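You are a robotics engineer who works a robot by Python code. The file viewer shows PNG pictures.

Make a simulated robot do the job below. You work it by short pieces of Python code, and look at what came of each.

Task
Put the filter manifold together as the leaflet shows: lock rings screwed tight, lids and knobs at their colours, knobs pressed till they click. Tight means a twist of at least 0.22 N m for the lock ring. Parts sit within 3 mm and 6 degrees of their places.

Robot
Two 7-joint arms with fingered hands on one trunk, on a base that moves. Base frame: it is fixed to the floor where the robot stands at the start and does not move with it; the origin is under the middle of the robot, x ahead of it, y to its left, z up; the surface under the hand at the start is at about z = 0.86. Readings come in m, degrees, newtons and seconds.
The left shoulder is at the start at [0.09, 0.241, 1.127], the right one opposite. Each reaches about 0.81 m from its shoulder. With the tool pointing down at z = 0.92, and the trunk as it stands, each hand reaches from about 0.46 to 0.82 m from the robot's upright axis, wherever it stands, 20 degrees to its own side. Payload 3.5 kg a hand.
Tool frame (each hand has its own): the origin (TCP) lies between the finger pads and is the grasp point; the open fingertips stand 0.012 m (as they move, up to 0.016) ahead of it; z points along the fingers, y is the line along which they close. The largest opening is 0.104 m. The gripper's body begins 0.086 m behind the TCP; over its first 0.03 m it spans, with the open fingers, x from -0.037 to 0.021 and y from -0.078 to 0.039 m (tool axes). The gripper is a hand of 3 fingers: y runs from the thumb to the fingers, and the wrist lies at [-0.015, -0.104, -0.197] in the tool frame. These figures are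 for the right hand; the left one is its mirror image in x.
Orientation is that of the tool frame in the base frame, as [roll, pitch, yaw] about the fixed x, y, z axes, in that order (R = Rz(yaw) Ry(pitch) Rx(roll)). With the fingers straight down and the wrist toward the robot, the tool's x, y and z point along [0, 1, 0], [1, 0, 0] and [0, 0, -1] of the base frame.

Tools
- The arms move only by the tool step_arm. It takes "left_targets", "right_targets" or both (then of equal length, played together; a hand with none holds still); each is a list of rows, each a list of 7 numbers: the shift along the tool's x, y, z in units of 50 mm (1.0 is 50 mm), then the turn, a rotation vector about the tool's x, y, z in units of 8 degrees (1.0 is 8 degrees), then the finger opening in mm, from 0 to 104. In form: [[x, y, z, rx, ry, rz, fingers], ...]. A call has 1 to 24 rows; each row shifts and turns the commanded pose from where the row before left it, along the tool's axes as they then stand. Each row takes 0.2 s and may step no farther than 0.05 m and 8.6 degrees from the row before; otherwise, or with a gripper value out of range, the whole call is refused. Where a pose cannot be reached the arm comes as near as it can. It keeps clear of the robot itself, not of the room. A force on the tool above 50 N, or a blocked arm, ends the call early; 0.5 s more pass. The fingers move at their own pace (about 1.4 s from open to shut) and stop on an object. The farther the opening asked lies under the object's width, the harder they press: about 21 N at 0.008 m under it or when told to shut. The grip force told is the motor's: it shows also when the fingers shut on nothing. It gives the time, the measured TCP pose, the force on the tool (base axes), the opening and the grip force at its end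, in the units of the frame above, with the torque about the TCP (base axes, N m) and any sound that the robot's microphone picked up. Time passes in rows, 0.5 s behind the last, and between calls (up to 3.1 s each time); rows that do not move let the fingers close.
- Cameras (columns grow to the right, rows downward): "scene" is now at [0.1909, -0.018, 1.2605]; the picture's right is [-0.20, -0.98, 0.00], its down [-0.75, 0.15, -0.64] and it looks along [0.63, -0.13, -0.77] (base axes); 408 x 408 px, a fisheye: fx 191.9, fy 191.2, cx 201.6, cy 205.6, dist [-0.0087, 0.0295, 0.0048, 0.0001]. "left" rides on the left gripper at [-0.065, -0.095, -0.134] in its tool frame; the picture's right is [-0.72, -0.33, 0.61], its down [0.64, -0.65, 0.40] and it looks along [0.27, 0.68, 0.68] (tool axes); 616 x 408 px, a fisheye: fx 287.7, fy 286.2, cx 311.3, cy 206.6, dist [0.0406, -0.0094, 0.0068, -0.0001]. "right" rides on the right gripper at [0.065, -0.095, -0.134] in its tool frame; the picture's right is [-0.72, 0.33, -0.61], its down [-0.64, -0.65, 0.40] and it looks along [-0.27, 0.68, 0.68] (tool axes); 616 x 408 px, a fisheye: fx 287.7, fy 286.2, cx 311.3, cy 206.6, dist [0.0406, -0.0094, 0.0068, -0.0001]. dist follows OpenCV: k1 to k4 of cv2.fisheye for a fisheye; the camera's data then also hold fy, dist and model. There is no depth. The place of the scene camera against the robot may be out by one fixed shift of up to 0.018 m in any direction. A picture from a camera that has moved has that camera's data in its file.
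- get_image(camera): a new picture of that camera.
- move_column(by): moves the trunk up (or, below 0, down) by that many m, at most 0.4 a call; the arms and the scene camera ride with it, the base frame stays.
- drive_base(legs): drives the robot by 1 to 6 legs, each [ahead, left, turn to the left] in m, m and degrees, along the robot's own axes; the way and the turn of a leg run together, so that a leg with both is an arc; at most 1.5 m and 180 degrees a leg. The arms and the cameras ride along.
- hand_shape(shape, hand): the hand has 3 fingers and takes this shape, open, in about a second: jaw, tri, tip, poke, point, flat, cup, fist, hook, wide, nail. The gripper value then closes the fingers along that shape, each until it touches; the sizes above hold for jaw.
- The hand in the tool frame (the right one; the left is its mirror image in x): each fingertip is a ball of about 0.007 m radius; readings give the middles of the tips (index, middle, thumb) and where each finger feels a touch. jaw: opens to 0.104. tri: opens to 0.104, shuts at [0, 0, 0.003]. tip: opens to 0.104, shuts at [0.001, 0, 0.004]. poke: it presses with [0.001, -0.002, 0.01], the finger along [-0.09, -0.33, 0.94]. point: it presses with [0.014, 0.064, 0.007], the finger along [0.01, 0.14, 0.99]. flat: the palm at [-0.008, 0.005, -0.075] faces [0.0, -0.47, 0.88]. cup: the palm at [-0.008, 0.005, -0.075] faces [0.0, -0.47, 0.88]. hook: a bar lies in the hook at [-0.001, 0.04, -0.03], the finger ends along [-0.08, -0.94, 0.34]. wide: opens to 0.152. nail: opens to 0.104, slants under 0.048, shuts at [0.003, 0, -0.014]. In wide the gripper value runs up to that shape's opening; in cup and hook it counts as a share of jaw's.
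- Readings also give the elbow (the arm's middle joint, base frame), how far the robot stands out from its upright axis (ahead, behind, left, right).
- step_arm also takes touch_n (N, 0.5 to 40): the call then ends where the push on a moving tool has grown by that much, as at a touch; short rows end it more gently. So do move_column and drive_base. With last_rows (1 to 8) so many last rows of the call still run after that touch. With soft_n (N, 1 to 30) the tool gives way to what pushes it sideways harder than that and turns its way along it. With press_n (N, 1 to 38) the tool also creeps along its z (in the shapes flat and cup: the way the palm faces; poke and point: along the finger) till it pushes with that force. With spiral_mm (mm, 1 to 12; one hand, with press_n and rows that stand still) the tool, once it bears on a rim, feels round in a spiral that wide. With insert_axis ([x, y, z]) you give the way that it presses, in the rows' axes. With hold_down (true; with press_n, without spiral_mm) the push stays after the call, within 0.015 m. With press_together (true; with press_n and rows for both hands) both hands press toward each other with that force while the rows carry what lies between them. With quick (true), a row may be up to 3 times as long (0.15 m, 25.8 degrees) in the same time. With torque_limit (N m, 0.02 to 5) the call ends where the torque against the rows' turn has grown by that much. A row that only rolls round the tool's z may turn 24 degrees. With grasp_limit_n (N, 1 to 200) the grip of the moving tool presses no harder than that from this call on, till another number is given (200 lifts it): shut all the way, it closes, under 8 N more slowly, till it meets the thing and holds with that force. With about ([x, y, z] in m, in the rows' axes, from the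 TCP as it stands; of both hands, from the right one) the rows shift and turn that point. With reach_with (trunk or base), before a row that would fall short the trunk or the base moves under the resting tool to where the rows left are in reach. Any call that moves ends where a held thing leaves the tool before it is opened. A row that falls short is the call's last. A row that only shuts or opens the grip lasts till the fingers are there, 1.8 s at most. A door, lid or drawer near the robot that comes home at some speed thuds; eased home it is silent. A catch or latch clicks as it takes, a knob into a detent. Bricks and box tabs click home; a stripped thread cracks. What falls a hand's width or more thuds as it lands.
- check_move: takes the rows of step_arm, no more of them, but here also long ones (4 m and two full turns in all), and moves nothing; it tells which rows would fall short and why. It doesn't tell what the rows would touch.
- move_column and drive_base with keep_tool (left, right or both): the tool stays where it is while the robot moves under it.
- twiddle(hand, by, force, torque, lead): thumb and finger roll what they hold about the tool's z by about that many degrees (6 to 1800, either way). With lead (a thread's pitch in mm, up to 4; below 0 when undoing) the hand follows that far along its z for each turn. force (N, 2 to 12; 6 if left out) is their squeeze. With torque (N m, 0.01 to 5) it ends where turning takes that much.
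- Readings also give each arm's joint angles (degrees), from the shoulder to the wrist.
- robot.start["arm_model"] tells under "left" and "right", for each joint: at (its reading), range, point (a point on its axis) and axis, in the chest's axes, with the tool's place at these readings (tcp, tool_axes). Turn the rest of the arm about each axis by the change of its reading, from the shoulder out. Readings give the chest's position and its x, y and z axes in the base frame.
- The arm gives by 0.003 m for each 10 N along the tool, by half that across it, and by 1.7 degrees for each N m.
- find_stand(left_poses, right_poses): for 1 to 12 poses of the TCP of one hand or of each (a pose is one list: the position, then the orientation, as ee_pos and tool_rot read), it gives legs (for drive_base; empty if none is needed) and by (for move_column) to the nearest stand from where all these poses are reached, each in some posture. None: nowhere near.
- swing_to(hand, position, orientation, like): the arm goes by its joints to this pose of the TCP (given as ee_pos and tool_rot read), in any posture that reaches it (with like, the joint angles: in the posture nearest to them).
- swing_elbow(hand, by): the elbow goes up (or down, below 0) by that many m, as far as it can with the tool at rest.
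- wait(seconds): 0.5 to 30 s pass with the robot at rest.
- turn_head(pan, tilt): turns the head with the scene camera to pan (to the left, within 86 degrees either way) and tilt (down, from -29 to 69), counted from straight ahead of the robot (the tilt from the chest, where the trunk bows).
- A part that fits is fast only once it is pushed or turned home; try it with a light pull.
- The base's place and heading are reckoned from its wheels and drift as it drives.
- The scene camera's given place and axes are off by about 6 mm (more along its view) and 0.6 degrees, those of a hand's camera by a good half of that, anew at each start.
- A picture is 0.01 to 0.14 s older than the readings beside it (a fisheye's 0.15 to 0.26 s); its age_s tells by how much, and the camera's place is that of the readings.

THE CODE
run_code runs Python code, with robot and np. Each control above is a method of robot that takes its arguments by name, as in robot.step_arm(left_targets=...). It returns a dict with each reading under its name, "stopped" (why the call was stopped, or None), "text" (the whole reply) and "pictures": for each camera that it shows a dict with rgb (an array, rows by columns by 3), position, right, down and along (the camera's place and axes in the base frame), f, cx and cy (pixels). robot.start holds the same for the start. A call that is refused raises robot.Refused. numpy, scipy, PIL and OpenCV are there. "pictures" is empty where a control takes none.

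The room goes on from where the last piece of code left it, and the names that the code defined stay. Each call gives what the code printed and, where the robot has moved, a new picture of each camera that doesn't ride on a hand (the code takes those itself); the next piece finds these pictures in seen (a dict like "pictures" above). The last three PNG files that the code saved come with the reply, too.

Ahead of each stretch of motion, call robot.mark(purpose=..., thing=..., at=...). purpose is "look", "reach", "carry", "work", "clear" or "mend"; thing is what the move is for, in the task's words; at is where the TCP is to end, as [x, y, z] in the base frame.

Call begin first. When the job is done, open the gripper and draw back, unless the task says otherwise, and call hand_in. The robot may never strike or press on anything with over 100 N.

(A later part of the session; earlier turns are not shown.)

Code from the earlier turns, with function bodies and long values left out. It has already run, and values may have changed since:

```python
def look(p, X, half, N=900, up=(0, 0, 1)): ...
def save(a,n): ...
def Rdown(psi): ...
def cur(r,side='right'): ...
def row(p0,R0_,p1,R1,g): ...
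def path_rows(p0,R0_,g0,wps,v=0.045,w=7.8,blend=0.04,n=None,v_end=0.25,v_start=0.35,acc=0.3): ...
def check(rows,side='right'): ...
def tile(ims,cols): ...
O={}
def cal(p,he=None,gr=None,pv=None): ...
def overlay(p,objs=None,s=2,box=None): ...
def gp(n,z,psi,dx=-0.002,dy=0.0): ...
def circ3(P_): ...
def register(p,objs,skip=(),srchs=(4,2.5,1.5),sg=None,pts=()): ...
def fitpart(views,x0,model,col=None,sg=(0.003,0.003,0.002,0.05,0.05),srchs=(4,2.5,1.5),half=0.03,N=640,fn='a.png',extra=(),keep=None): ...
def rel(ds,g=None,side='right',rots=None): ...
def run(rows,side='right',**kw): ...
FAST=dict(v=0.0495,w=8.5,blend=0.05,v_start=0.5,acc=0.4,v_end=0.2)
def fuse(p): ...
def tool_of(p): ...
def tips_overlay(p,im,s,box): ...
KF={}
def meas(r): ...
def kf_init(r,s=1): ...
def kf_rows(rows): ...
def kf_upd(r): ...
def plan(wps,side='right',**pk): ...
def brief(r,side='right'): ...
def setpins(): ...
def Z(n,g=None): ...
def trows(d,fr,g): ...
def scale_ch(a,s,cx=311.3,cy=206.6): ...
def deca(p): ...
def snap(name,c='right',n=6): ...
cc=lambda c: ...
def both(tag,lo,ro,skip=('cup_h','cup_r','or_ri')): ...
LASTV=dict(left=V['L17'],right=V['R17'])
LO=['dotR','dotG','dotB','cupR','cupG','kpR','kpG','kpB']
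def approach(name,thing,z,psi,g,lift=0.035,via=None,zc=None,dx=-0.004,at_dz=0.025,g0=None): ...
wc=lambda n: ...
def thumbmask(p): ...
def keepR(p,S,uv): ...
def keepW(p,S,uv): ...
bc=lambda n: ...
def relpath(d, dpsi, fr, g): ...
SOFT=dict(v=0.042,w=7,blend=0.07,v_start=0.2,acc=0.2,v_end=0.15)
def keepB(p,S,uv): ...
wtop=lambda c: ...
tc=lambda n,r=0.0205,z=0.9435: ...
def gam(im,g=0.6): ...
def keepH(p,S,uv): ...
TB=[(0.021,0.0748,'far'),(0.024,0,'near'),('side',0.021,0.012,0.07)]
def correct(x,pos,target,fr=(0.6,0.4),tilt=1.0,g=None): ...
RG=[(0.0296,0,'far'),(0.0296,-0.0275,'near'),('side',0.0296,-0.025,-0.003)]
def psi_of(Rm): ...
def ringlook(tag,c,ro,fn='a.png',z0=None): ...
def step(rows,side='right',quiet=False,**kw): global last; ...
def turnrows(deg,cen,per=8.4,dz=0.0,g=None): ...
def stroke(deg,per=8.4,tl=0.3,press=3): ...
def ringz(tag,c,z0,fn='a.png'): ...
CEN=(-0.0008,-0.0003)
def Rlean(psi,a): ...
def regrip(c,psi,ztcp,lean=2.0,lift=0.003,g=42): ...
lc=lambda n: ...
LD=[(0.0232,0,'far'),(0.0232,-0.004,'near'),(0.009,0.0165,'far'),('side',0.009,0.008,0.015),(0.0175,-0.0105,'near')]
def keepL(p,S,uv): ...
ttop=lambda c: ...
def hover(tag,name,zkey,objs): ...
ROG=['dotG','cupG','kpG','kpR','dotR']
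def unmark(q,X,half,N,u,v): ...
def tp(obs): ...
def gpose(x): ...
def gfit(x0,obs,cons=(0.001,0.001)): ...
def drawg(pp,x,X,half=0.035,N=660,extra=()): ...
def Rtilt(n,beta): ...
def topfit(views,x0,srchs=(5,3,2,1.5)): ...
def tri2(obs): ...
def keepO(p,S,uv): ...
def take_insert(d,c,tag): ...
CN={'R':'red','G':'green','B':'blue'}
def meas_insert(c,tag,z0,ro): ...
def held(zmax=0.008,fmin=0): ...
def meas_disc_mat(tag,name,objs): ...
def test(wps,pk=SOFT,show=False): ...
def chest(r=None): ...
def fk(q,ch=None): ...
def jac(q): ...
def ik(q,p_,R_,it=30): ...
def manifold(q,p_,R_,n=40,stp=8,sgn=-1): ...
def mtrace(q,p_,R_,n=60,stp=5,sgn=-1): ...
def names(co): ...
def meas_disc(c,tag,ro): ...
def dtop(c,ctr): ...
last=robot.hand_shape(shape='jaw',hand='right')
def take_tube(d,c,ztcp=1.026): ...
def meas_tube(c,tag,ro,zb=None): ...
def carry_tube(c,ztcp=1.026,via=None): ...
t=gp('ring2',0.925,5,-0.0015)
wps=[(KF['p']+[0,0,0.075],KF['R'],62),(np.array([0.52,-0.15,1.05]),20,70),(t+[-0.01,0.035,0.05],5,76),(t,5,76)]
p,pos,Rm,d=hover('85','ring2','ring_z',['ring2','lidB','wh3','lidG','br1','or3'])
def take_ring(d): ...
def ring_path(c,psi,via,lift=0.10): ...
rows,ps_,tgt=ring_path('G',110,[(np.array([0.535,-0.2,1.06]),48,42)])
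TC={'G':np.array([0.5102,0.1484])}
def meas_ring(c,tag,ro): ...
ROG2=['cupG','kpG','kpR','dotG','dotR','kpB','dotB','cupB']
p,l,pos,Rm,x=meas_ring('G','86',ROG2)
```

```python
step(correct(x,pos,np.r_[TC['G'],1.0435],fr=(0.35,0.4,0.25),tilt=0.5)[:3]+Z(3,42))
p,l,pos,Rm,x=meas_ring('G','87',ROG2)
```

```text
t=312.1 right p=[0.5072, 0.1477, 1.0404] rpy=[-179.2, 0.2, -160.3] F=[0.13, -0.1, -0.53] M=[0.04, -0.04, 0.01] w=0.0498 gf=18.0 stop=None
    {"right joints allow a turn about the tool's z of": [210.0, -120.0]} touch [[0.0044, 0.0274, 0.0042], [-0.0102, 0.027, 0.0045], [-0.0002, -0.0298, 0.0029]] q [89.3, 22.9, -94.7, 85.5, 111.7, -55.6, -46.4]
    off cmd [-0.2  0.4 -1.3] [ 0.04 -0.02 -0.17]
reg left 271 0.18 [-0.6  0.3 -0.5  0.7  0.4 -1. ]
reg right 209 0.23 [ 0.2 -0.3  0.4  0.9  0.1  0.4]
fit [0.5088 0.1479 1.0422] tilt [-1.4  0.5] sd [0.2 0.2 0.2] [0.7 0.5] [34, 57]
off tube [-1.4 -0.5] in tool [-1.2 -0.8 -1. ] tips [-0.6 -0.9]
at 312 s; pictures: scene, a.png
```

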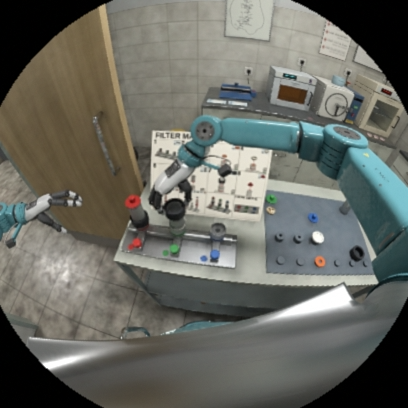

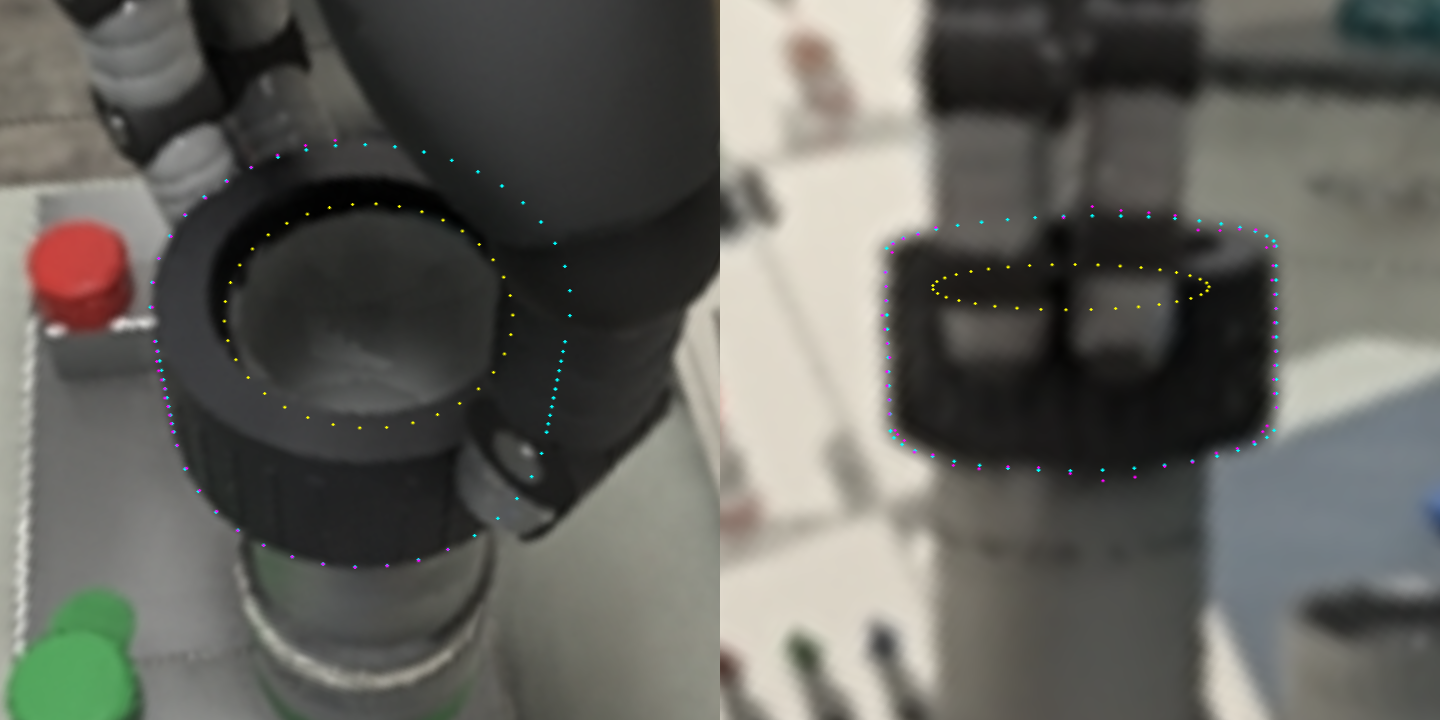

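```python
ds=[[0.0013,0.0003,0],[0,0,-0.003],[0,0,-0.005]]+[[0,0,-0.012]]*3+[[0,-0.0003,-0.008],[0,0,-0.006],[0,0,-0.004],[0,0,-0.003],[0,0,-0.003]]
rots=[np.radians([0.5,-0.3,0])]+[np.zeros(3)]*10
step(rel(ds,42,rots=rots)+Z(2,42),touch_n=3)
p,l,pos,Rm,x=meas_ring('G','88',ROG2); print(pos.round(4), KF['p'].round(4))
```

```text
t=316.0 right p=[0.5099, 0.1498, 0.9765] rpy=[-179.7, 0.8, -160.2] F=[0.1, 0.2, 1.1] M=[0.09, 0.04, 0.0] w=0.0496 gf=18.3 stop=stopped in row 12 (right hand): the force on the tool changed by as much as was asked; the commanded pose now lies on the row's line, as far along as the tool got
    {"right joints allow a turn about the tool's z of": [20.0, -70.0]} touch [[0.0061, 0.0282, 0.0037], [-0.0099, 0.0273, 0.0043], [0.0001, -0.0297, 0.0035]] q [82.0, 21.5, -96.5, 81.1, 108.7, -50.8, -51.7]
reg left 269 0.19 [-0.5  0.4 -0.7  0.7  0.6 -0.7]
reg right 176 0.23 [-0.7 -1.  -0.5  0.9  1.4  0.9]
fit [0.5099 0.1481 0.9771] tilt [ 0.  -0.5] sd [0.2 0.3 0.2] [0.9 0.6] [28, 53]
off tube [-0.3 -0.3] in tool [-0.6 -0.9 -0.8] tips [ 1. -0.]
[0.509  0.1487 0.9763] [0.51   0.1492 0.9764]
at 316 s; pictures: scene, a.png
```

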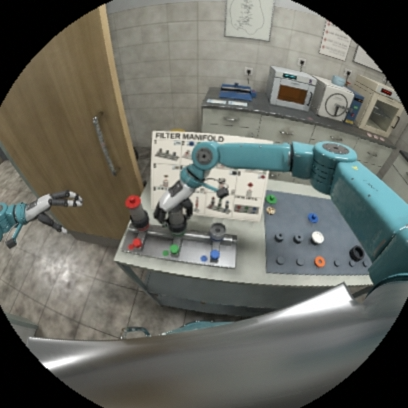

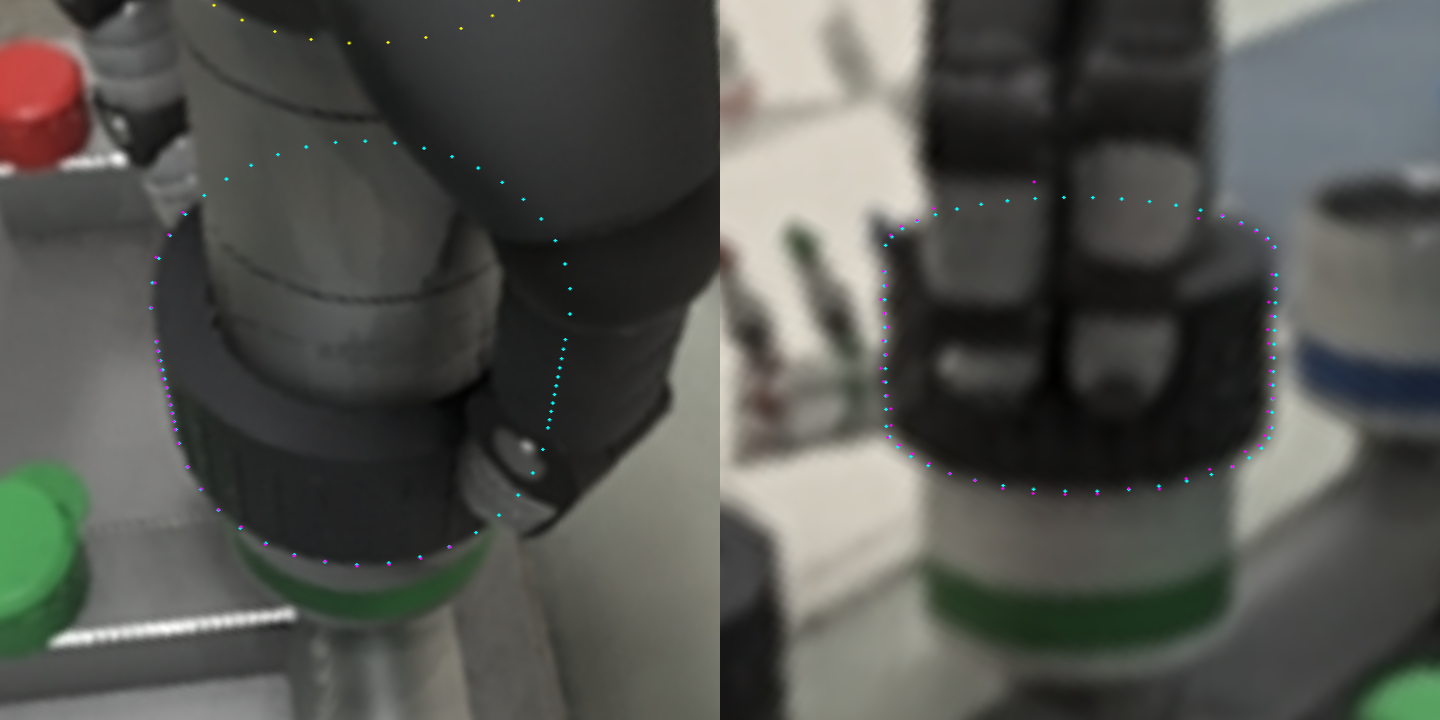

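```python
robot.mark(purpose='work',thing='green station lock ring',at=KF['p'].tolist())
TURN=0
ps0=psi_of(KF['R']); stroke(135); ps1=psi_of(cur(last)[1]); TURN+=ps0-ps1
zr=ringz('89','G',0.976); print('turned',TURN,'ring top',zr, 'TCP',last['right_ee_pos'])
print(last['text'][:700])
```

```text
t=319.8 right p=[0.5109, 0.1479, 0.9754] rpy=[-179.9, 0.8, 64.9] F=[-0.3, -3.9, 2.3] M=[-0.02, -0.06, 0.04] w=0.0492 gf=18.0 stop=None
    {"right joints allow a turn about the tool's z of": [80.0, -200.0]} touch [[0.0056, 0.0262, 0.0035], [-0.012, 0.0275, 0.0037], [-0.0005, -0.0307, 0.003]] q [70.1, 3.3, -87.9, 90.7, 34.0, -109.7, 115.6]
reg left 273 0.19 [-0.6  0.4 -0.6  0.2  0.6 -0.7]
fit [0.5103 0.1475 0.9762] tilt [-0. -0.] sd [0.2 0.2 0.3] [0.1 0.1] [41]
turned 134.89848003296984 ring top 0.9762007462594187 TCP [0.5109, 0.1479, 0.9754]
clock: 319.8
left_ee_pos: [0.4667, 0.4593, 1.0512]
left_tool_rot: [143.4, 9.5, 29.9]
left_wrist_force: [-0.1, 0.4, 0.6]
left_moment: [0.02, 0.0, -0.02]
left_grip_width: 0.1034
left_gripper_force: 0.1
left_shape: jaw
left_fingertips: [[-0.0062, 0.0577, 0.0032], [0.011, 0.059, 0.0041], [0.0002, -0.0594, 0.002]]
left_joint angles: [42.0, 64.7, -46.2, 75.3, 148.4, -67.2, -83.8]
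left_elbow: [0.1251, 0.5955, 1.1951]
right_ee_pos: [0.5109, 0.1479, 0.9754]
right_tool_rot: [-179.9, 0.8, 64.9]
right_wrist_force: [-0.3, -3.9, 2.3]
right_moment: [-0.02, -0.06, 0.04]
right_grip_width: 0.0492
right_gripper_force: 18.0
right_shape: jaw
right_fingertips: [[0.0062, 0.0319, 0.0036], [-0.0114, 0.0315, 0.0044],
at 320 s; pictures: scene, a.png
```

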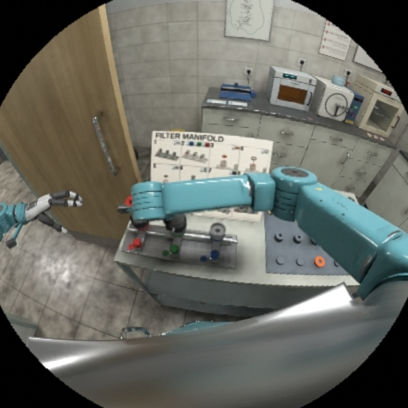

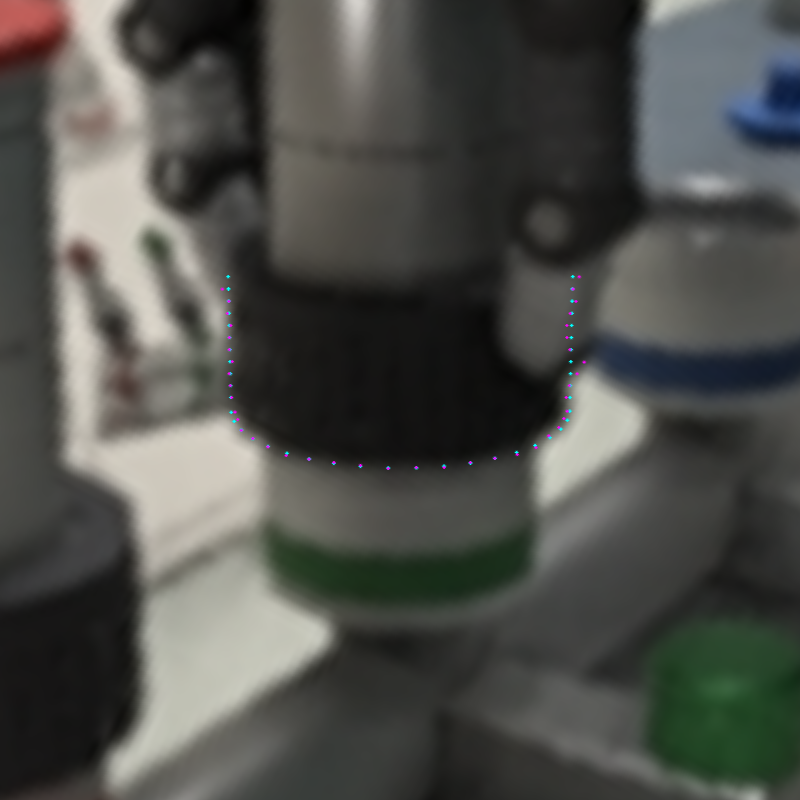

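```python
def cycle(c,tag,zr,hi=110,lo=-25):
    global TURN
    robot.mark(purpose='work',thing='%s station lock ring'%CN[c],at=gp('cup'+c,zr+0.0015,hi,*CEN).tolist())
    regrip(c,hi,zr+0.0015)
    if last['stopped'] or not held(zmax=0.009,fmin=13): print('regrip problem'); return None
    ps0=psi_of(KF['R']); stroke(hi-lo); ps1=psi_of(cur(last)[1]); TURN+=ps0-ps1
    z=ringz(tag,c,zr-0.001); print('== turned',round(TURN),'ring top',round(z,4)); return z
for k in range(2):
    z=cycle('G','90%d'%k,zr)
    if z is None: break
    zr=z
    if last['stopped'] or np.hypot(*last['right_wrist_force'][:2])>7: break
```

```text
t=324.2 right p=[0.5076, 0.1465, 0.9772] rpy=[178.1, 0.0, -159.8] F=[-1.2, 2.1, -0.4] M=[0.02, 0.05, 0.01] w=0.0513 gf=17.9 stop=None
    {"right joints allow a turn about the tool's z of": [210.0, -80.0]} touch [[0.0061, 0.0278, 0.005], [-0.01, 0.0278, 0.0039], [0.0002, -0.0302, 0.0025]] q [76.5, 22.6, -88.6, 80.6, 105.6, -55.2, -52.9]
t=328.1 right p=[0.5107, 0.1481, 0.9754] rpy=[177.9, -0.2, 64.7] F=[2.4, 2.2, 2.7] M=[0.03, 0.0, 0.0] w=0.0504 gf=17.8 stop=None
    {"right joints allow a turn about the tool's z of": [80.0, -210.0]} touch [[0.0059, 0.0285, 0.0039], [-0.0104, 0.0275, 0.0041], [0.0008, -0.0301, 0.003]] q [60.8, 2.1, -79.0, 91.9, 19.5, -114.9, 107.5]
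reg left 278 0.18 [-0.5  0.2 -0.2 -0.3  0.  -0.5]
fit [0.5101 0.1475 0.9748] tilt [-0.  0.] sd [0.2 0.2 0.3] [0.1 0.1] [39]
== turned 270 ring top 0.9748
t=332.4 right p=[0.508, 0.1478, 0.9743] rpy=[178.2, -0.2, -160.0] F=[-0.7, 1.3, 0.2] M=[-0.01, 0.0, 0.08] w=0.0518 gf=18.2 stop=None
    {"right joints allow a turn about the tool's z of": [220.0, -70.0]} touch [[0.0053, 0.027, 0.0031], [-0.0099, 0.0275, 0.004], [0.0001, -0.0304, 0.0028]] q [75.5, 22.3, -87.5, 80.3, 104.4, -55.8, -52.5]
    off cmd [-2.3 -0.4 -1.4] [-0.23  0.13 -0.08]
t=336.2 right p=[0.5115, 0.148, 0.9743] rpy=[177.9, -0.4, 64.8] F=[5.0, 0.6, 2.8] M=[0.02, 0.06, 0.03] w=0.0496 gf=18.1 stop=None
    {"right joints allow a turn about the tool's z of": [80.0, -210.0]} touch [[0.0064, 0.027, 0.0035], [-0.0098, 0.0271, 0.0042], [0.0016, -0.0312, 0.0025]] q [59.3, 1.9, -77.7, 91.7, 17.2, -114.9, 106.0]
reg left 276 0.19 [-0.6  0.4  0.1 -1.5  0.  -1.7]
fit [0.5102 0.1475 0.9738] tilt [-0.  0.] sd [0.2 0.2 0.3] [0.1 0.1] [41]
== turned 405 ring top 0.9738
at 336 s; pictures: scene, a.png
```

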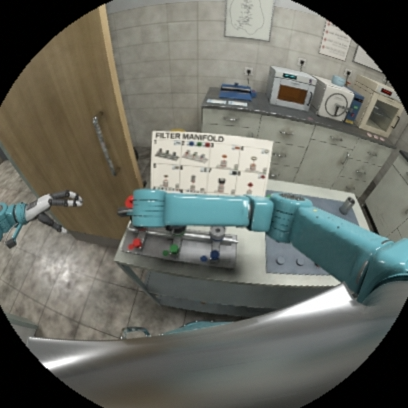

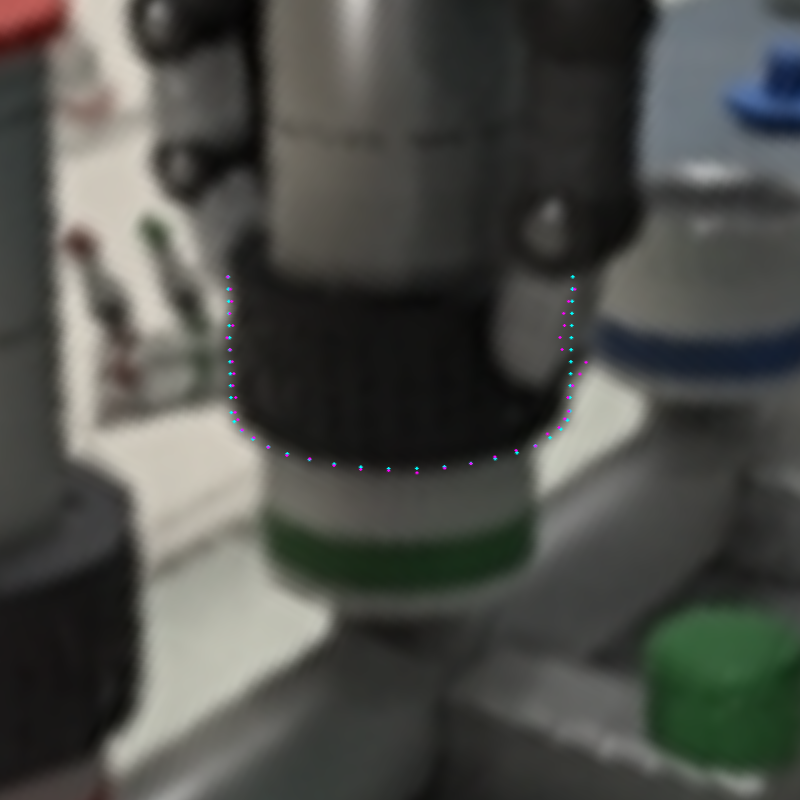

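```python
for k in range(5):
    z=cycle('G','91%d'%k,zr,hi=120,lo=-20)
    if z is None: break
    zr=z
    if last['stopped'] or np.hypot(*last['right_wrist_force'][:2])>8: break
print(last['stopped'], last['right_moment'], last['right_elbow'])
```

```text
t=340.7 right p=[0.5077, 0.1472, 0.9725] rpy=[178.0, 0.0, -150.0] F=[-1.0, -1.1, 0.1] M=[-0.02, -0.02, -0.03] w=0.0502 gf=18.6 stop=None
    {"right joints allow a turn about the tool's z of": [230.0, -60.0]} touch [[0.0054, 0.0268, 0.0035], [-0.0098, 0.0275, 0.0039], [-0.0003, -0.0309, 0.0039]] q [74.8, 18.7, -85.2, 73.3, 108.4, -63.7, -65.7]
    off cmd [-0.5  0.4 -2.2] [ 0.01 -0.05 -0.02]
t=344.5 right p=[0.5117, 0.1489, 0.9709] rpy=[177.8, -0.3, 69.8] F=[-0.7, -0.7, 3.7] M=[0.01, -0.02, 0.02] w=0.0503 gf=18.1 stop=None
    {"right joints allow a turn about the tool's z of": [90.0, -200.0]} touch [[0.0043, 0.028, 0.0034], [-0.0109, 0.0276, 0.0025], [0.0011, -0.0298, 0.0031]] q [58.7, 3.5, -77.7, 94.0, 16.2, -112.5, 102.0]
reg left 275 0.18 [-0.6 -0.1 -0.1  0.  -0.1 -0.9]
fit [0.5102 0.1475 0.9726] tilt [-0.  0.] sd [0.2 0.2 0.3] [0.1 0.1] [40]
== turned 546 ring top 0.9726
t=348.8 right p=[0.5084, 0.1463, 0.9725] rpy=[177.9, 0.1, -150.2] F=[-0.7, -1.4, -0.2] M=[-0.02, 0.02, -0.03] w=0.0509 gf=17.8 stop=None
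    {"right joints allow a turn about the tool's z of": [230.0, -60.0]} touch [[0.0064, 0.0295, 0.0042], [-0.0099, 0.0281, 0.0041], [-0.0011, -0.03, 0.0034]] q [73.9, 18.9, -83.6, 73.5, 107.0, -64.6, -65.2]
    off cmd [-0.4 -1.1 -1.2] [ 0.04 -0.07 -0.23]
t=352.7 right p=[0.5112, 0.1481, 0.9701] rpy=[177.9, -0.4, 69.7] F=[-1.1, 2.8, 4.1] M=[0.01, 0.0, 0.03] w=0.0497 gf=17.9 stop=None
    {"right joints allow a turn about the tool's z of": [90.0, -200.0]} touch [[0.0056, 0.0277, 0.0034], [-0.0104, 0.028, 0.002], [-0.0012, -0.0298, 0.0032]] q [57.6, 3.3, -76.5, 94.1, 14.8, -112.9, 101.0]
reg left 276 0.19 [-0.4  0.6 -0.2 -0.   0.1 -1.1]
fit [0.5102 0.1475 0.9716] tilt [-0. -0.] sd [0.2 0.2 0.3] [0.1 0.1] [40]
== turned 686 ring top 0.9716
t=356.9 right p=[0.5105, 0.1469, 0.9725] rpy=[178.0, 0.2, -150.1] F=[0.6, -0.3, -0.5] M=[0.0, 0.01, 0.05] w=0.0519 gf=18.2 stop=None
    {"right joints allow a turn about the tool's z of": [230.0, -60.0]} touch [[0.0044, 0.0299, 0.004], [-0.0105, 0.0282, 0.0033], [0.0002, -0.029, 0.0026]] q [73.3, 18.8, -82.3, 73.4, 106.2, -65.4, -65.3]
    off cmd [ 0.8 -0.9 -0. ] [ 0.13 -0.15 -0.09]
t=360.6 right p=[0.5112, 0.1467, 0.9719] rpy=[177.9, -0.4, 70.0] F=[-3.8, -0.7, 3.1] M=[0.03, 0.06, 0.02] w=0.0497 gf=18.6 stop=None
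    {"right joints allow a turn about the tool's z of": [90.0, -200.0]} touch [[0.0049, 0.0275, 0.0045], [-0.01, 0.0269, 0.0027], [0.0003, -0.0298, 0.0034]] q [56.8, 3.4, -75.4, 94.6, 13.7, -113.1, 99.5]
reg left 273 0.18 [-0.2  0.9 -0.3 -0.5  0.5 -0.3]
fit [0.5102 0.1475 0.9705] tilt [-0.  0.] sd [0.2 0.2 0.3] [0.1 0.1] [40]
== turned 826 ring top 0.9705
t=364.9 right p=[0.5112, 0.1477, 0.9714] rpy=[178.3, 0.2, -150.1] F=[0.2, -0.1, 0.1] M=[0.01, -0.01, -0.01] w=0.0507 gf=17.5 stop=None
    {"right joints allow a turn about the tool's z of": [230.0, -60.0]} touch [[0.0056, 0.0297, 0.0036], [-0.0085, 0.0294, 0.0036], [-0.001, -0.0282, 0.0027]] q [72.6, 18.5, -81.1, 73.3, 104.8, -66.2, -64.9]
    off cmd [ 1.3 -0.6 -0.4] [-0.13 -0.32 -0.07]
t=368.3 right p=[0.5089, 0.1485, 0.9703] rpy=[178.3, -0.1, 103.7] F=[-0.9, -2.3, 0.9] M=[-0.03, 0.0, 0.27] w=0.0495 gf=17.7 stop=stopped in row 14 (right hand): the torque grew by the amount asked; the commanded pose is now the measured one
    {"right joints allow a turn about the tool's z of": [120.0, -170.0]} touch [[0.0052, 0.0281, 0.0041], [-0.01, 0.0276, 0.0039], [-0.0016, -0.0288, 0.0029]] q [59.4, 16.2, -78.6, 106.5, 20.3, -91.1, 76.8]
reg left 276 0.19 [ 0.   0.4 -0.   0.1 -0.2 -0.5]
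fit [0.5102 0.1475 0.9697] tilt [-0. -0.] sd [0.2 0.2 0.3] [0.1 0.1] [42]
== turned 932 ring top 0.9697
stopped in row 14 (right hand): the torque grew by the amount asked; the commanded pose is now the measured one [-0.03, 0.0, 0.27] [0.4026, -0.1705, 1.1347]
at 368 s; pictures: scene, a.png
```

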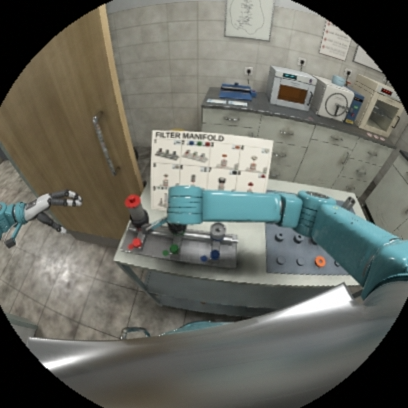

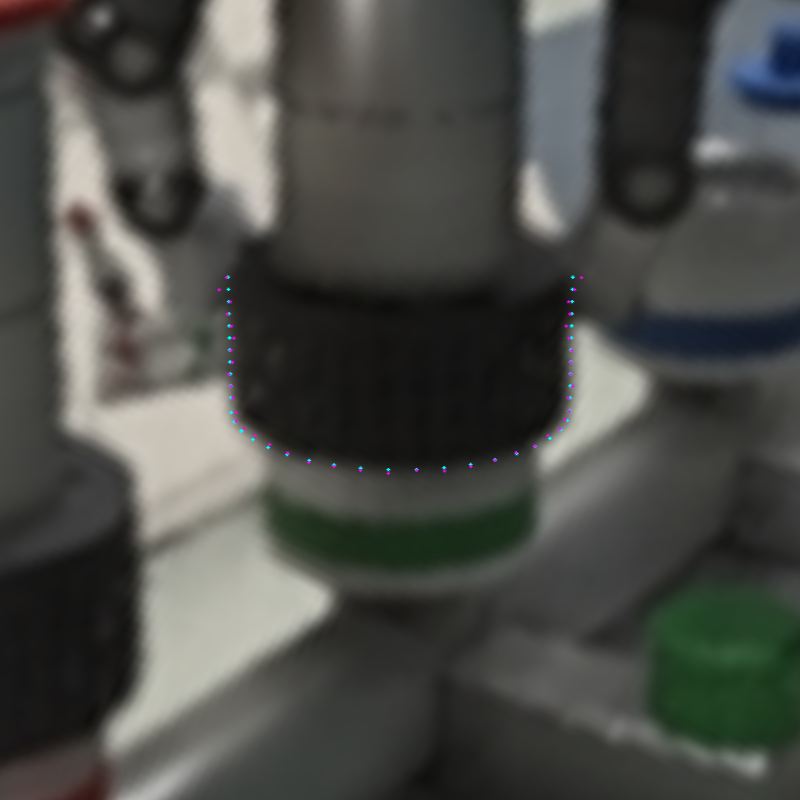

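```python
robot.mark(purpose='work',thing='green station lock ring',at=KF['p'].tolist())
step(turnrows(3,CEN,1.0)+Z(2,42),torque_limit=0.07); print(last['right_moment'],psi_of(cur(last)[1]))
p,l=both('92',LO,ROG)
save(tile([look(cal(l),np.r_[O['cupG']['xy'],0.99],0.075,640),look(cal(p),np.r_[O['cupG']['xy'],0.97],0.075,640)],2),'a.png')
print(np.round(O['lidG']['xy'],4),np.round(O['br1']['xy'],4))
```

```text
t=369.2 right p=[0.5104, 0.147, 0.9707] rpy=[178.1, -0.2, 104.0] F=[0.1, -2.1, 0.9] M=[-0.03, -0.02, 0.39] w=0.049 gf=17.6 stop=stopped in row 3 (right hand): the torque grew by the amount asked; the commanded pose is now the measured one
    {"right joints allow a turn about the tool's z of": [110.0, -180.0]} touch [[0.0058, 0.0289, 0.0043], [-0.0098, 0.0278, 0.0045], [-0.0008, -0.0291, 0.0024]] q [59.3, 16.4, -78.5, 106.7, 20.2, -91.1, 76.6]
[-0.03, -0.02, 0.39] 13.993365330182417
reg left 276 0.18 [-0.4  0.3 -0.3  0.2  0.5 -0.4]
reg right 145 0.29 [ 0.2  1.6  0.1  3.7  0.3 -5.8]
[ 0.6763 -0.2191] [ 0.623  -0.2037]
at 369 s; pictures: scene, a.png
```

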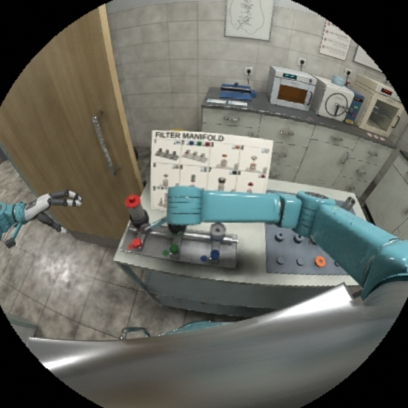

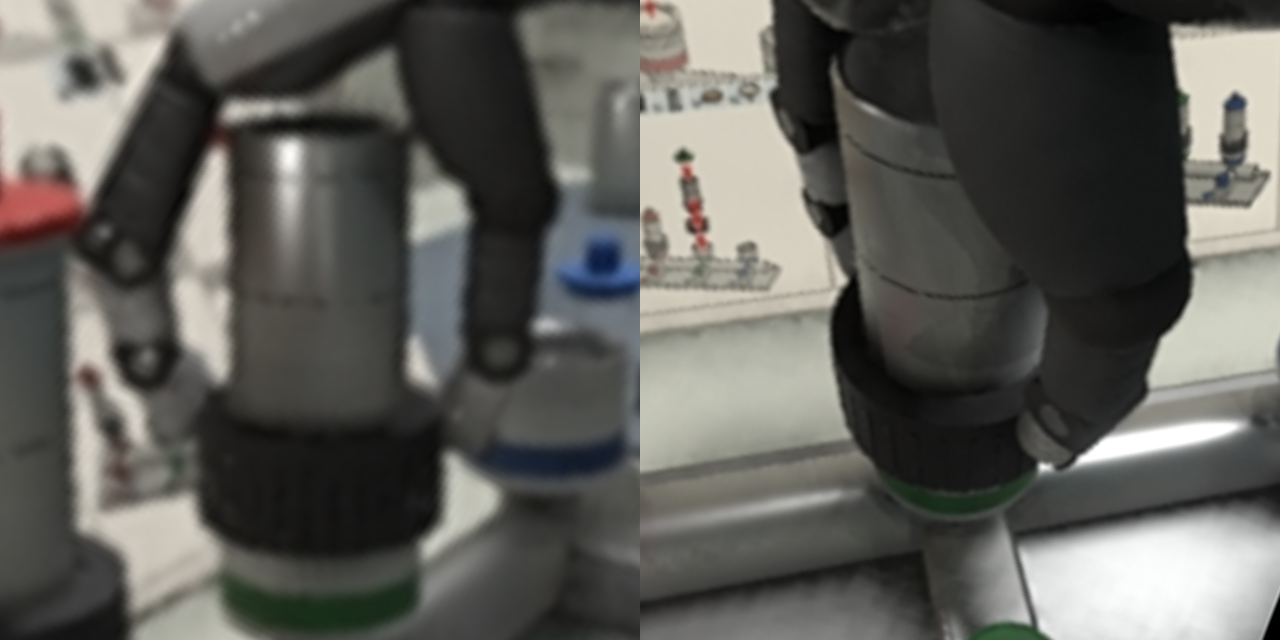

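```python
robot.mark(purpose='clear',thing='green station lock ring',at=(KF['p']+[0,0,0.1]).tolist())
step(Z(1,68))
t=gp('lidG',0.917,-2,-0.002)
wps=[(KF['p']+[0,0,0.118],KF['R'],68),(np.array([0.53,-0.22,1.05]),5,50),(t+[-0.012,-0.018,0.05],-2,36),(t,-2,36)]
rows,ps_=plan(wps,**dict(FAST,v_start=0.35,blend=0.04))
for p_,R_ in ps_: print(p_.round(3),end='')
print(); print(len(rows),check(rows+trows([0,0,27],[1],36)))
robot.mark(purpose='reach',thing='green lid',at=(t-[0,0,0.0265]).tolist())
run(rows+Z(3,36))
p,pos,Rm,d=hover('93','lidG','lid_z',['lidG','br1','lidB','wh3'])
x=fitpart([p],np.r_[O['lidG']['xy'],0.877,0,0],LD[:2],'G',sg=(0.003,0.003,0.0007,0.005,0.005),half=0.04,keep=keepR)
print('lid in tool',(Rm.T@(x[:3]-pos)*1000).round(1))
```

```text
t=370.4 right p=[0.5117, 0.1472, 0.9697] rpy=[178.1, -0.2, 102.9] F=[-0.13, -0.53, 0.18] M=[0.03, 0.01, -0.02] w=0.068 gf=0.0 stop=None
    {"right joints allow a turn about the tool's z of": [110.0, -180.0]} touch None q [59.2, 16.0, -78.4, 106.4, 19.9, -91.8, 77.2]
    off cmd [ 0.9 -0.  -0.2] [-0.03 -0.01 -1.01]
[0.51  0.147 0.987][0.51  0.147 1.023][0.511 0.142 1.07 ][0.513 0.099 1.083][0.515 0.052 1.078][0.518 0.004 1.073][ 0.521 -0.044  1.068][ 0.523 -0.091  1.063][ 0.526 -0.139  1.058][ 0.528 -0.187  1.053][ 0.552 -0.221  1.036][ 0.593 -0.227  1.011][ 0.633 -0.232  0.986][ 0.666 -0.229  0.952][ 0.674 -0.22   0.926][ 0.676 -0.217  0.917]
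16 every row is in reach
t=374.3 right p=[0.6763, -0.2172, 0.9165] rpy=[-179.9, 0.0, 87.7] F=[-0.19, -0.11, 0.08] M=[-0.01, -0.02, 0.01] w=0.0371 gf=0.1 stop=None
    {"right joints allow a turn about the tool's z of": [100.0, -80.0]} touch None q [48.6, 54.9, -58.5, 85.0, 39.4, -53.1, 48.2]
    off cmd [-0.7 -0.6 -0.5] [-0.03  0.11 -0.29]
reg right 52 0.36 [ 1.2 -0.2 -0.5 -0.1 -0.9  0.1]
lidG in tool [-3.  -0.8 38.9]
fit [ 0.6766 -0.2189  0.877 ] tilt [0.1 0. ] sd [0.4 0.3 0.6] [0.3 0.3] [22]
lid in tool [-2.8 -0.5 39.3]
at 374 s; pictures: scene, b.png, a.png
```

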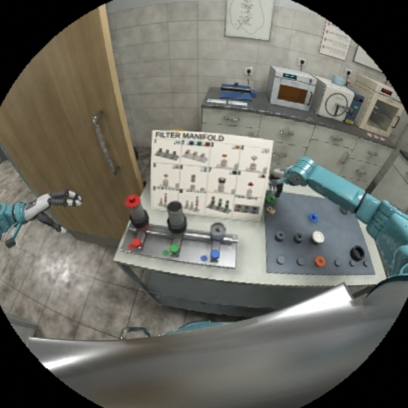

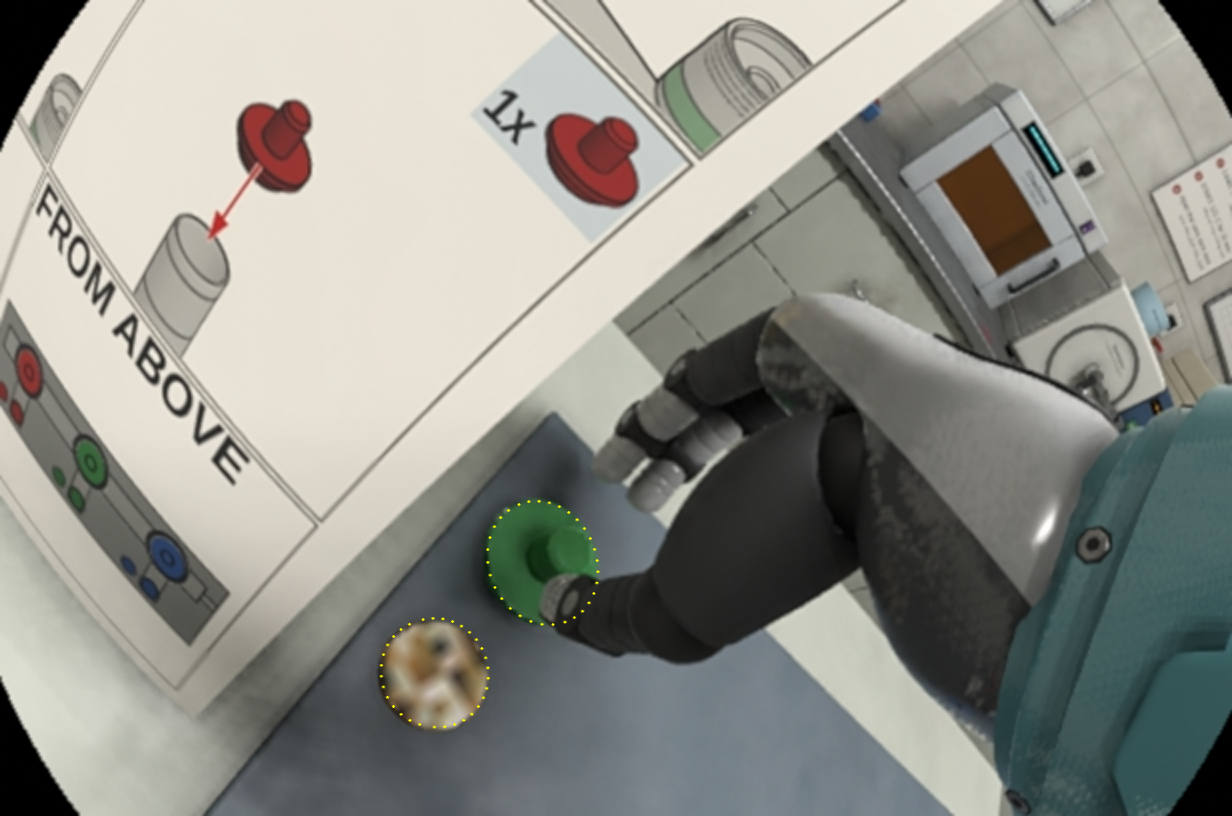

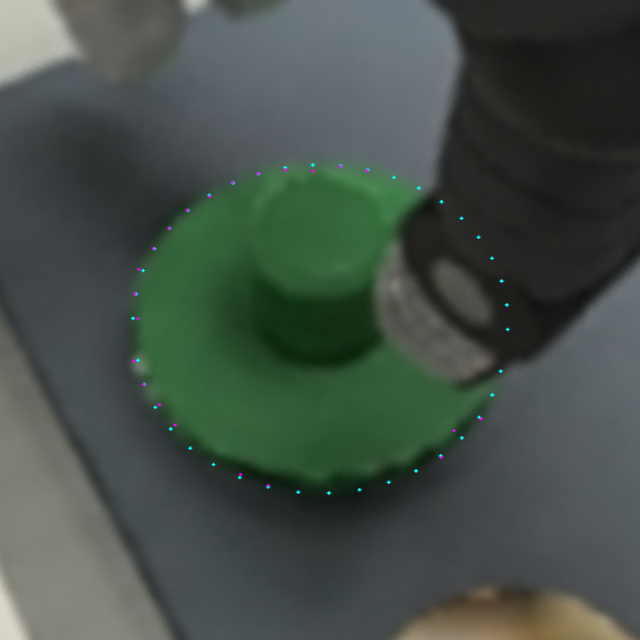

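```python
def take_lid(d,c,via):
    dd=np.array([d[0]+2,d[1],d[2]-13.5]); pos=KF['p']
    robot.mark(purpose='reach',thing='%s lid'%CN[c],at=(pos+KF['R']@dd/1000).tolist())
    run(trows(dd,[0.45,0.4,0.15],33)+[[0,0,0,0,0,0,4]],grasp_limit_n=14)
    T=last.get('right_touch')
    if not T or T[2] is None or last['right_gripper_force']<9: print('NOT HELD WELL'); return False
    p0=KF['p']; tgt=gp(TC[c],1.070,35,-0.003,0)
    wps=[(p0+[0,-0.004,0.05],KF['R'],4)]+via+[(tgt+[0,-0.035,0.016],35,4),(tgt,35,4)]
    rows,ps_=plan(wps,**dict(SOFT,v=0.048,v_start=0.3,acc=0.25)); print(len(rows))
    for p_,R_ in ps_: print(p_.round(3),end='')
    print()
    robot.mark(purpose='carry',thing='%s lid onto its tube'%CN[c],at=(tgt-[0,0,0.017]).tolist())
    run(rows+Z(3,4)); return True
def meas_lid(c,tag,ro):
    p,l=both(tag,LO,ro); pos,Rm=tool_of(p)
    x=fitpart([p,l],np.r_[pos+Rm@[-0.003,0,0.0135],0,0],LD,c,sg=(0.003,0.003,0.002,0.05,0.05),half=0.045,extra=ttop(c),keep=keepL,srchs=(6,4,2.5,1.5))
    print('off cup',((x[:2]-O['cup'+c]['xy'])*1000).round(1),'in tool',(Rm.T@(x[:3]-pos)*1000).round(1)); return p,l,pos,Rm,x
d=Rm.T@(x[:3]-pos)*1000
if take_lid(d,'G',[(np.array([0.54,-0.19,1.05]),12,4)]):
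    O['lidG']['gone']=True
    p,l,pos,Rm,x=meas_lid('G','94',ROG)
```

```text
t=377.1 right p=[0.6725, -0.2181, 0.8908] rpy=[-180.0, 0.0, 87.6] F=[-0.5, 0.1, 0.8] M=[0.01, 0.0, -0.02] w=0.0117 gf=14.6 stop=None
    {"right joints allow a turn about the tool's z of": [100.0, -70.0]} touch [[0.0041, 0.0066, 0.0039], [-0.007, 0.0058, 0.0031], [0.0, -0.0088, 0.0013]] q [46.3, 53.2, -58.8, 82.0, 37.3, -49.8, 48.9]
    off cmd [-2.3  0.1 -0.3] [ 0.04 -0.02 -0.21]
15
[ 0.674 -0.219  0.905][ 0.669 -0.22   0.93 ][ 0.647 -0.216  0.96 ][ 0.613 -0.208  0.99 ][ 0.578 -0.197  1.019][ 0.549 -0.172  1.044][ 0.534 -0.13   1.057][ 0.529 -0.083  1.063][ 0.524 -0.037  1.068][0.52  0.009 1.073][0.515 0.055 1.079][0.511 0.097 1.082][0.509 0.127 1.079][0.508 0.144 1.073][0.508 0.151 1.07 ]
t=381.1 right p=[0.5092, 0.1516, 1.0714] rpy=[-179.9, -0.1, 124.9] F=[0.1, 0.13, -0.06] M=[-0.02, 0.02, 0.0] w=0.0107 gf=10.6 stop=None
    {"right joints allow a turn about the tool's z of": [140.0, -160.0]} touch [[0.0038, 0.0066, 0.0043], [-0.0079, 0.0062, 0.003], [0.0009, -0.0096, 0.0035]] q [67.5, 19.3, -67.0, 112.1, 40.0, -89.8, 53.4]
    off cmd [ 0.3 -0.   0.6] [ 0.04  0.18 -0.09]
reg left 275 0.19 [-0.4  0.  -0.3  0.4 -0.2 -0.6]
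reg right 138 0.2 [-0.3  0.1 -0.6 -0.6  0.9  0.8]
fit [0.5098 0.1503 1.0552] tilt [ 0.4 -0.7] sd [0.2 0.2 0.2] [0.8 0.8] [20, 47]
off cup [-0.5  2.8] in tool [-2.  -0.4 15. ]
at 381 s; pictures: scene, a.png
```

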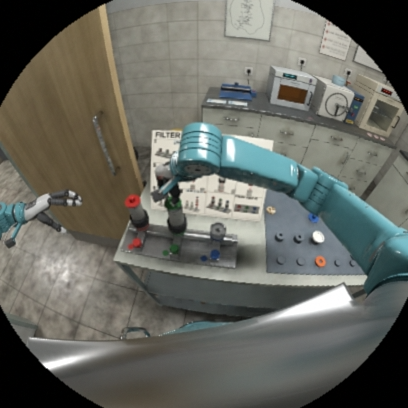

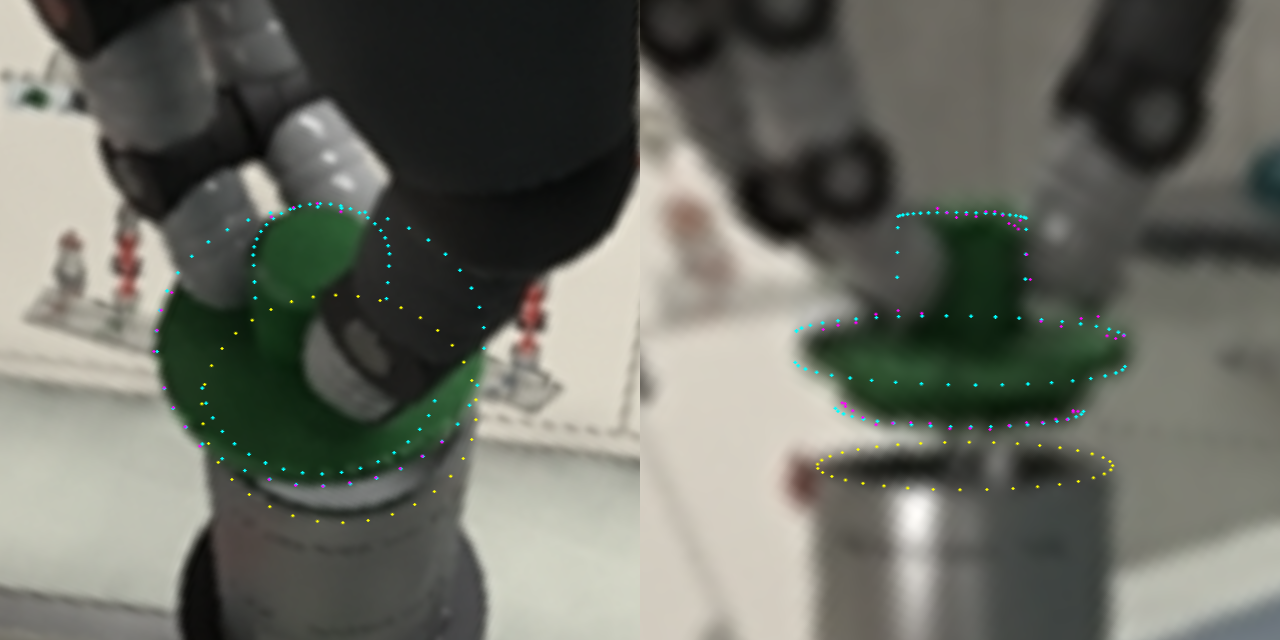

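```python
step(rel([[0.0003,-0.0018,-0.001],[0.0001,-0.0006,-0.002],[0,0,-0.004],[0,0,-0.004],[0,0,-0.003],[0,0,-0.002],[0,0,-0.002]],4)+Z(2,4),touch_n=3)
p,l,pos,Rm,x=meas_lid('G','95',ROG)
```

```text
t=383.2 right p=[0.509, 0.1481, 1.0554] rpy=[-179.8, -0.1, 124.7] F=[0.5, -0.2, 1.7] M=[0.03, -0.03, 0.0] w=0.0107 gf=12.0 stop=stopped in row 8 (right hand): the force on the tool changed by as much as was asked; the commanded pose now lies on the row's line, as far along as the tool got
    {"right joints allow a turn about the tool's z of": [130.0, -160.0]} touch [[0.0029, 0.0076, 0.0038], [-0.0075, 0.0056, 0.0043], [0.0001, -0.0094, 0.0019]] q [65.8, 20.1, -67.9, 112.0, 38.3, -88.1, 53.3]
reg left 274 0.19 [-0.4  0.  -0.4  0.2  0.2 -0.2]
reg right 137 0.17 [-0.1  0.3 -0.   0.3  0.3  1.2]
fit [0.5107 0.148  1.0399] tilt [ 0.9 -0.7] sd [0.2 0.2 0.3] [1.1 0.7] [22, 25]
off cup [0.4 0.5] in tool [-2.2  0.2 15.3]
at 383 s; pictures: scene, a.png
```

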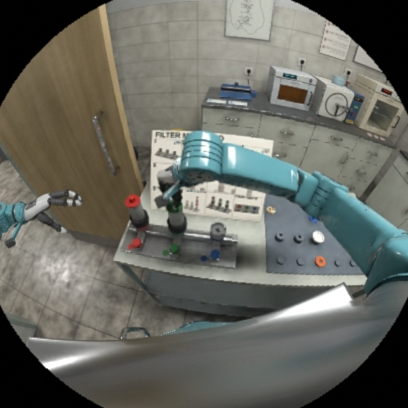

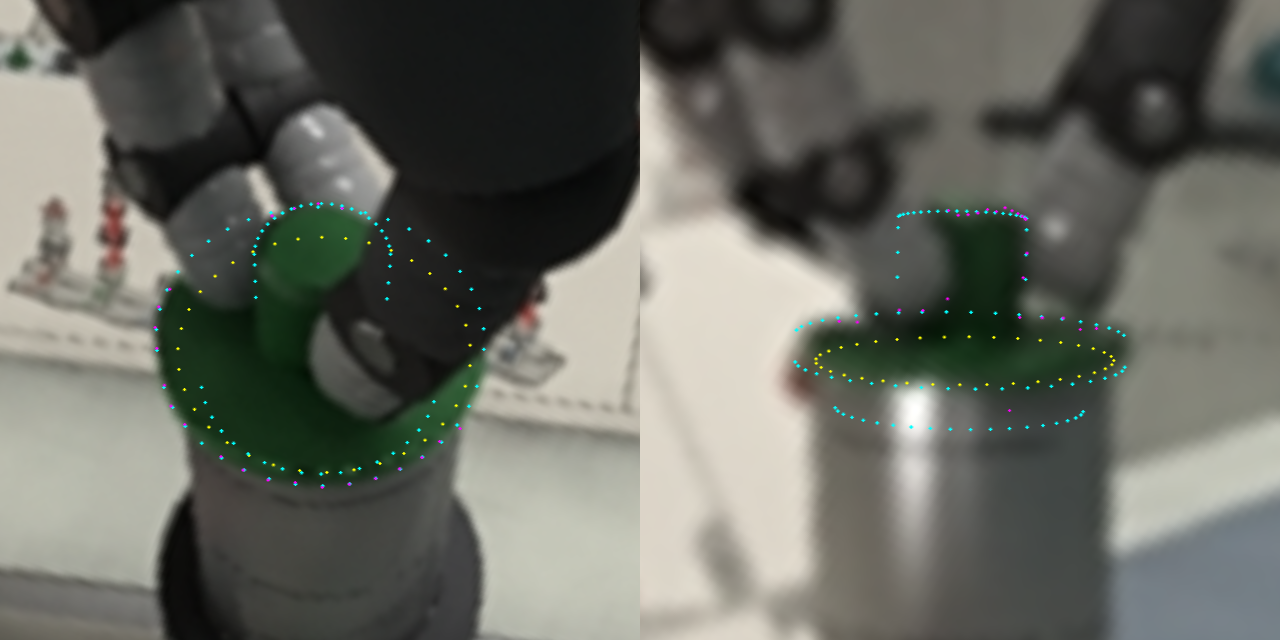

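```python
robot.mark(purpose='work',thing='green lid',at=KF['p'].tolist())
step(Z(6,4),press_n=10); print([ln for ln in last['text'].split('\n') if 'sound' in ln or 'heard' in ln])
robot.mark(purpose='clear',thing='green lid',at=(KF['p']+[0,0,0.035]).tolist())
step(rel([[0,0,0.003]],4)+Z(1,34))
p,l,pos,Rm,x=meas_lid('G','96',ROG)
def longrows(ps_,g,every=3):
    big=[]; pp_,RR_=KF['p'],KF['R']
    for p1,R1 in ps_[every-1::every]+[ps_[-1]]: big.append(row(pp_,RR_,p1,R1,g)); pp_,RR_=p1,R1
    return big
for psi_ in (35,20):
    t=gp('or3',0.904,psi_,-0.002)
    wps=[(KF['p']+[0,0,0.035],KF['R'],34),(np.array([0.485,-0.14,1.02]),psi_,46),(t+[0.01,0.02,0.045],psi_,54),(t,psi_,54)]
    rows,ps_=plan(wps,**dict(FAST,v_start=0.35,blend=0.04))
    r2,ps2=path_rows(t-[0,0,0.022],Rdown(psi_),26,[(t+[0,0,0.03],psi_,26),(np.array([0.48,-0.10,0.985]),35,26),(gp('cupB',0.975,35),35,26)],**SOFT)
    print(psi_,len(rows),check(rows+trows([0,0,22],[1],54)),'|',check(longrows(ps_+[(t-[0,0,0.022],Rdown(psi_))]*2+ps2,26,2)))
```

```text
t=384.6 right p=[0.5094, 0.1498, 1.0546] rpy=[179.6, 0.0, 124.9] F=[-0.28, -1.24, 7.72] M=[0.0, -0.03, -0.02] w=0.0106 gf=14.1 stop=None
    {"right joints allow a turn about the tool's z of": [130.0, -160.0]} touch [[0.0029, 0.0072, 0.0028], [-0.0085, 0.0058, 0.0042], [-0.0001, -0.0086, 0.0019]] q [65.6, 20.1, -68.0, 112.0, 37.8, -87.8, 53.2]
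[]
t=386.9 right p=[0.5091, 0.1503, 1.0519] rpy=[-180.0, -0.1, 124.9] F=[0.5, 0.8, 1.8] M=[0.0, 0.01, 0.01] w=0.0313 gf=5.4 stop=None
    {"right joints allow a turn about the tool's z of": [130.0, -190.0]} touch [None, [-0.0076, 0.0218, 0.0112], [0.005, -0.0215, 0.0106]] q [65.4, 20.1, -68.1, 111.9, 37.9, -87.8, 53.2]
reg left 278 0.19 [-0.6  0.4 -0.4 -0.1  0.3 -0.8]
reg right 138 0.18 [ 0.2 -0.6 -0.3 -1.5  0.2  0.1]
fit [0.5106 0.1476 1.0397] tilt [-0.9  0. ] sd [0.2 0.2 0.2] [1.1 0.6] [22, 31]
off cup [0.4 0.1] in tool [-2.7 -0.3 12.1]
35 14 every row is in reach | every row is in reach
20 14 every row is in reach | every row is in reach
at 387 s; pictures: scene, a.png
```

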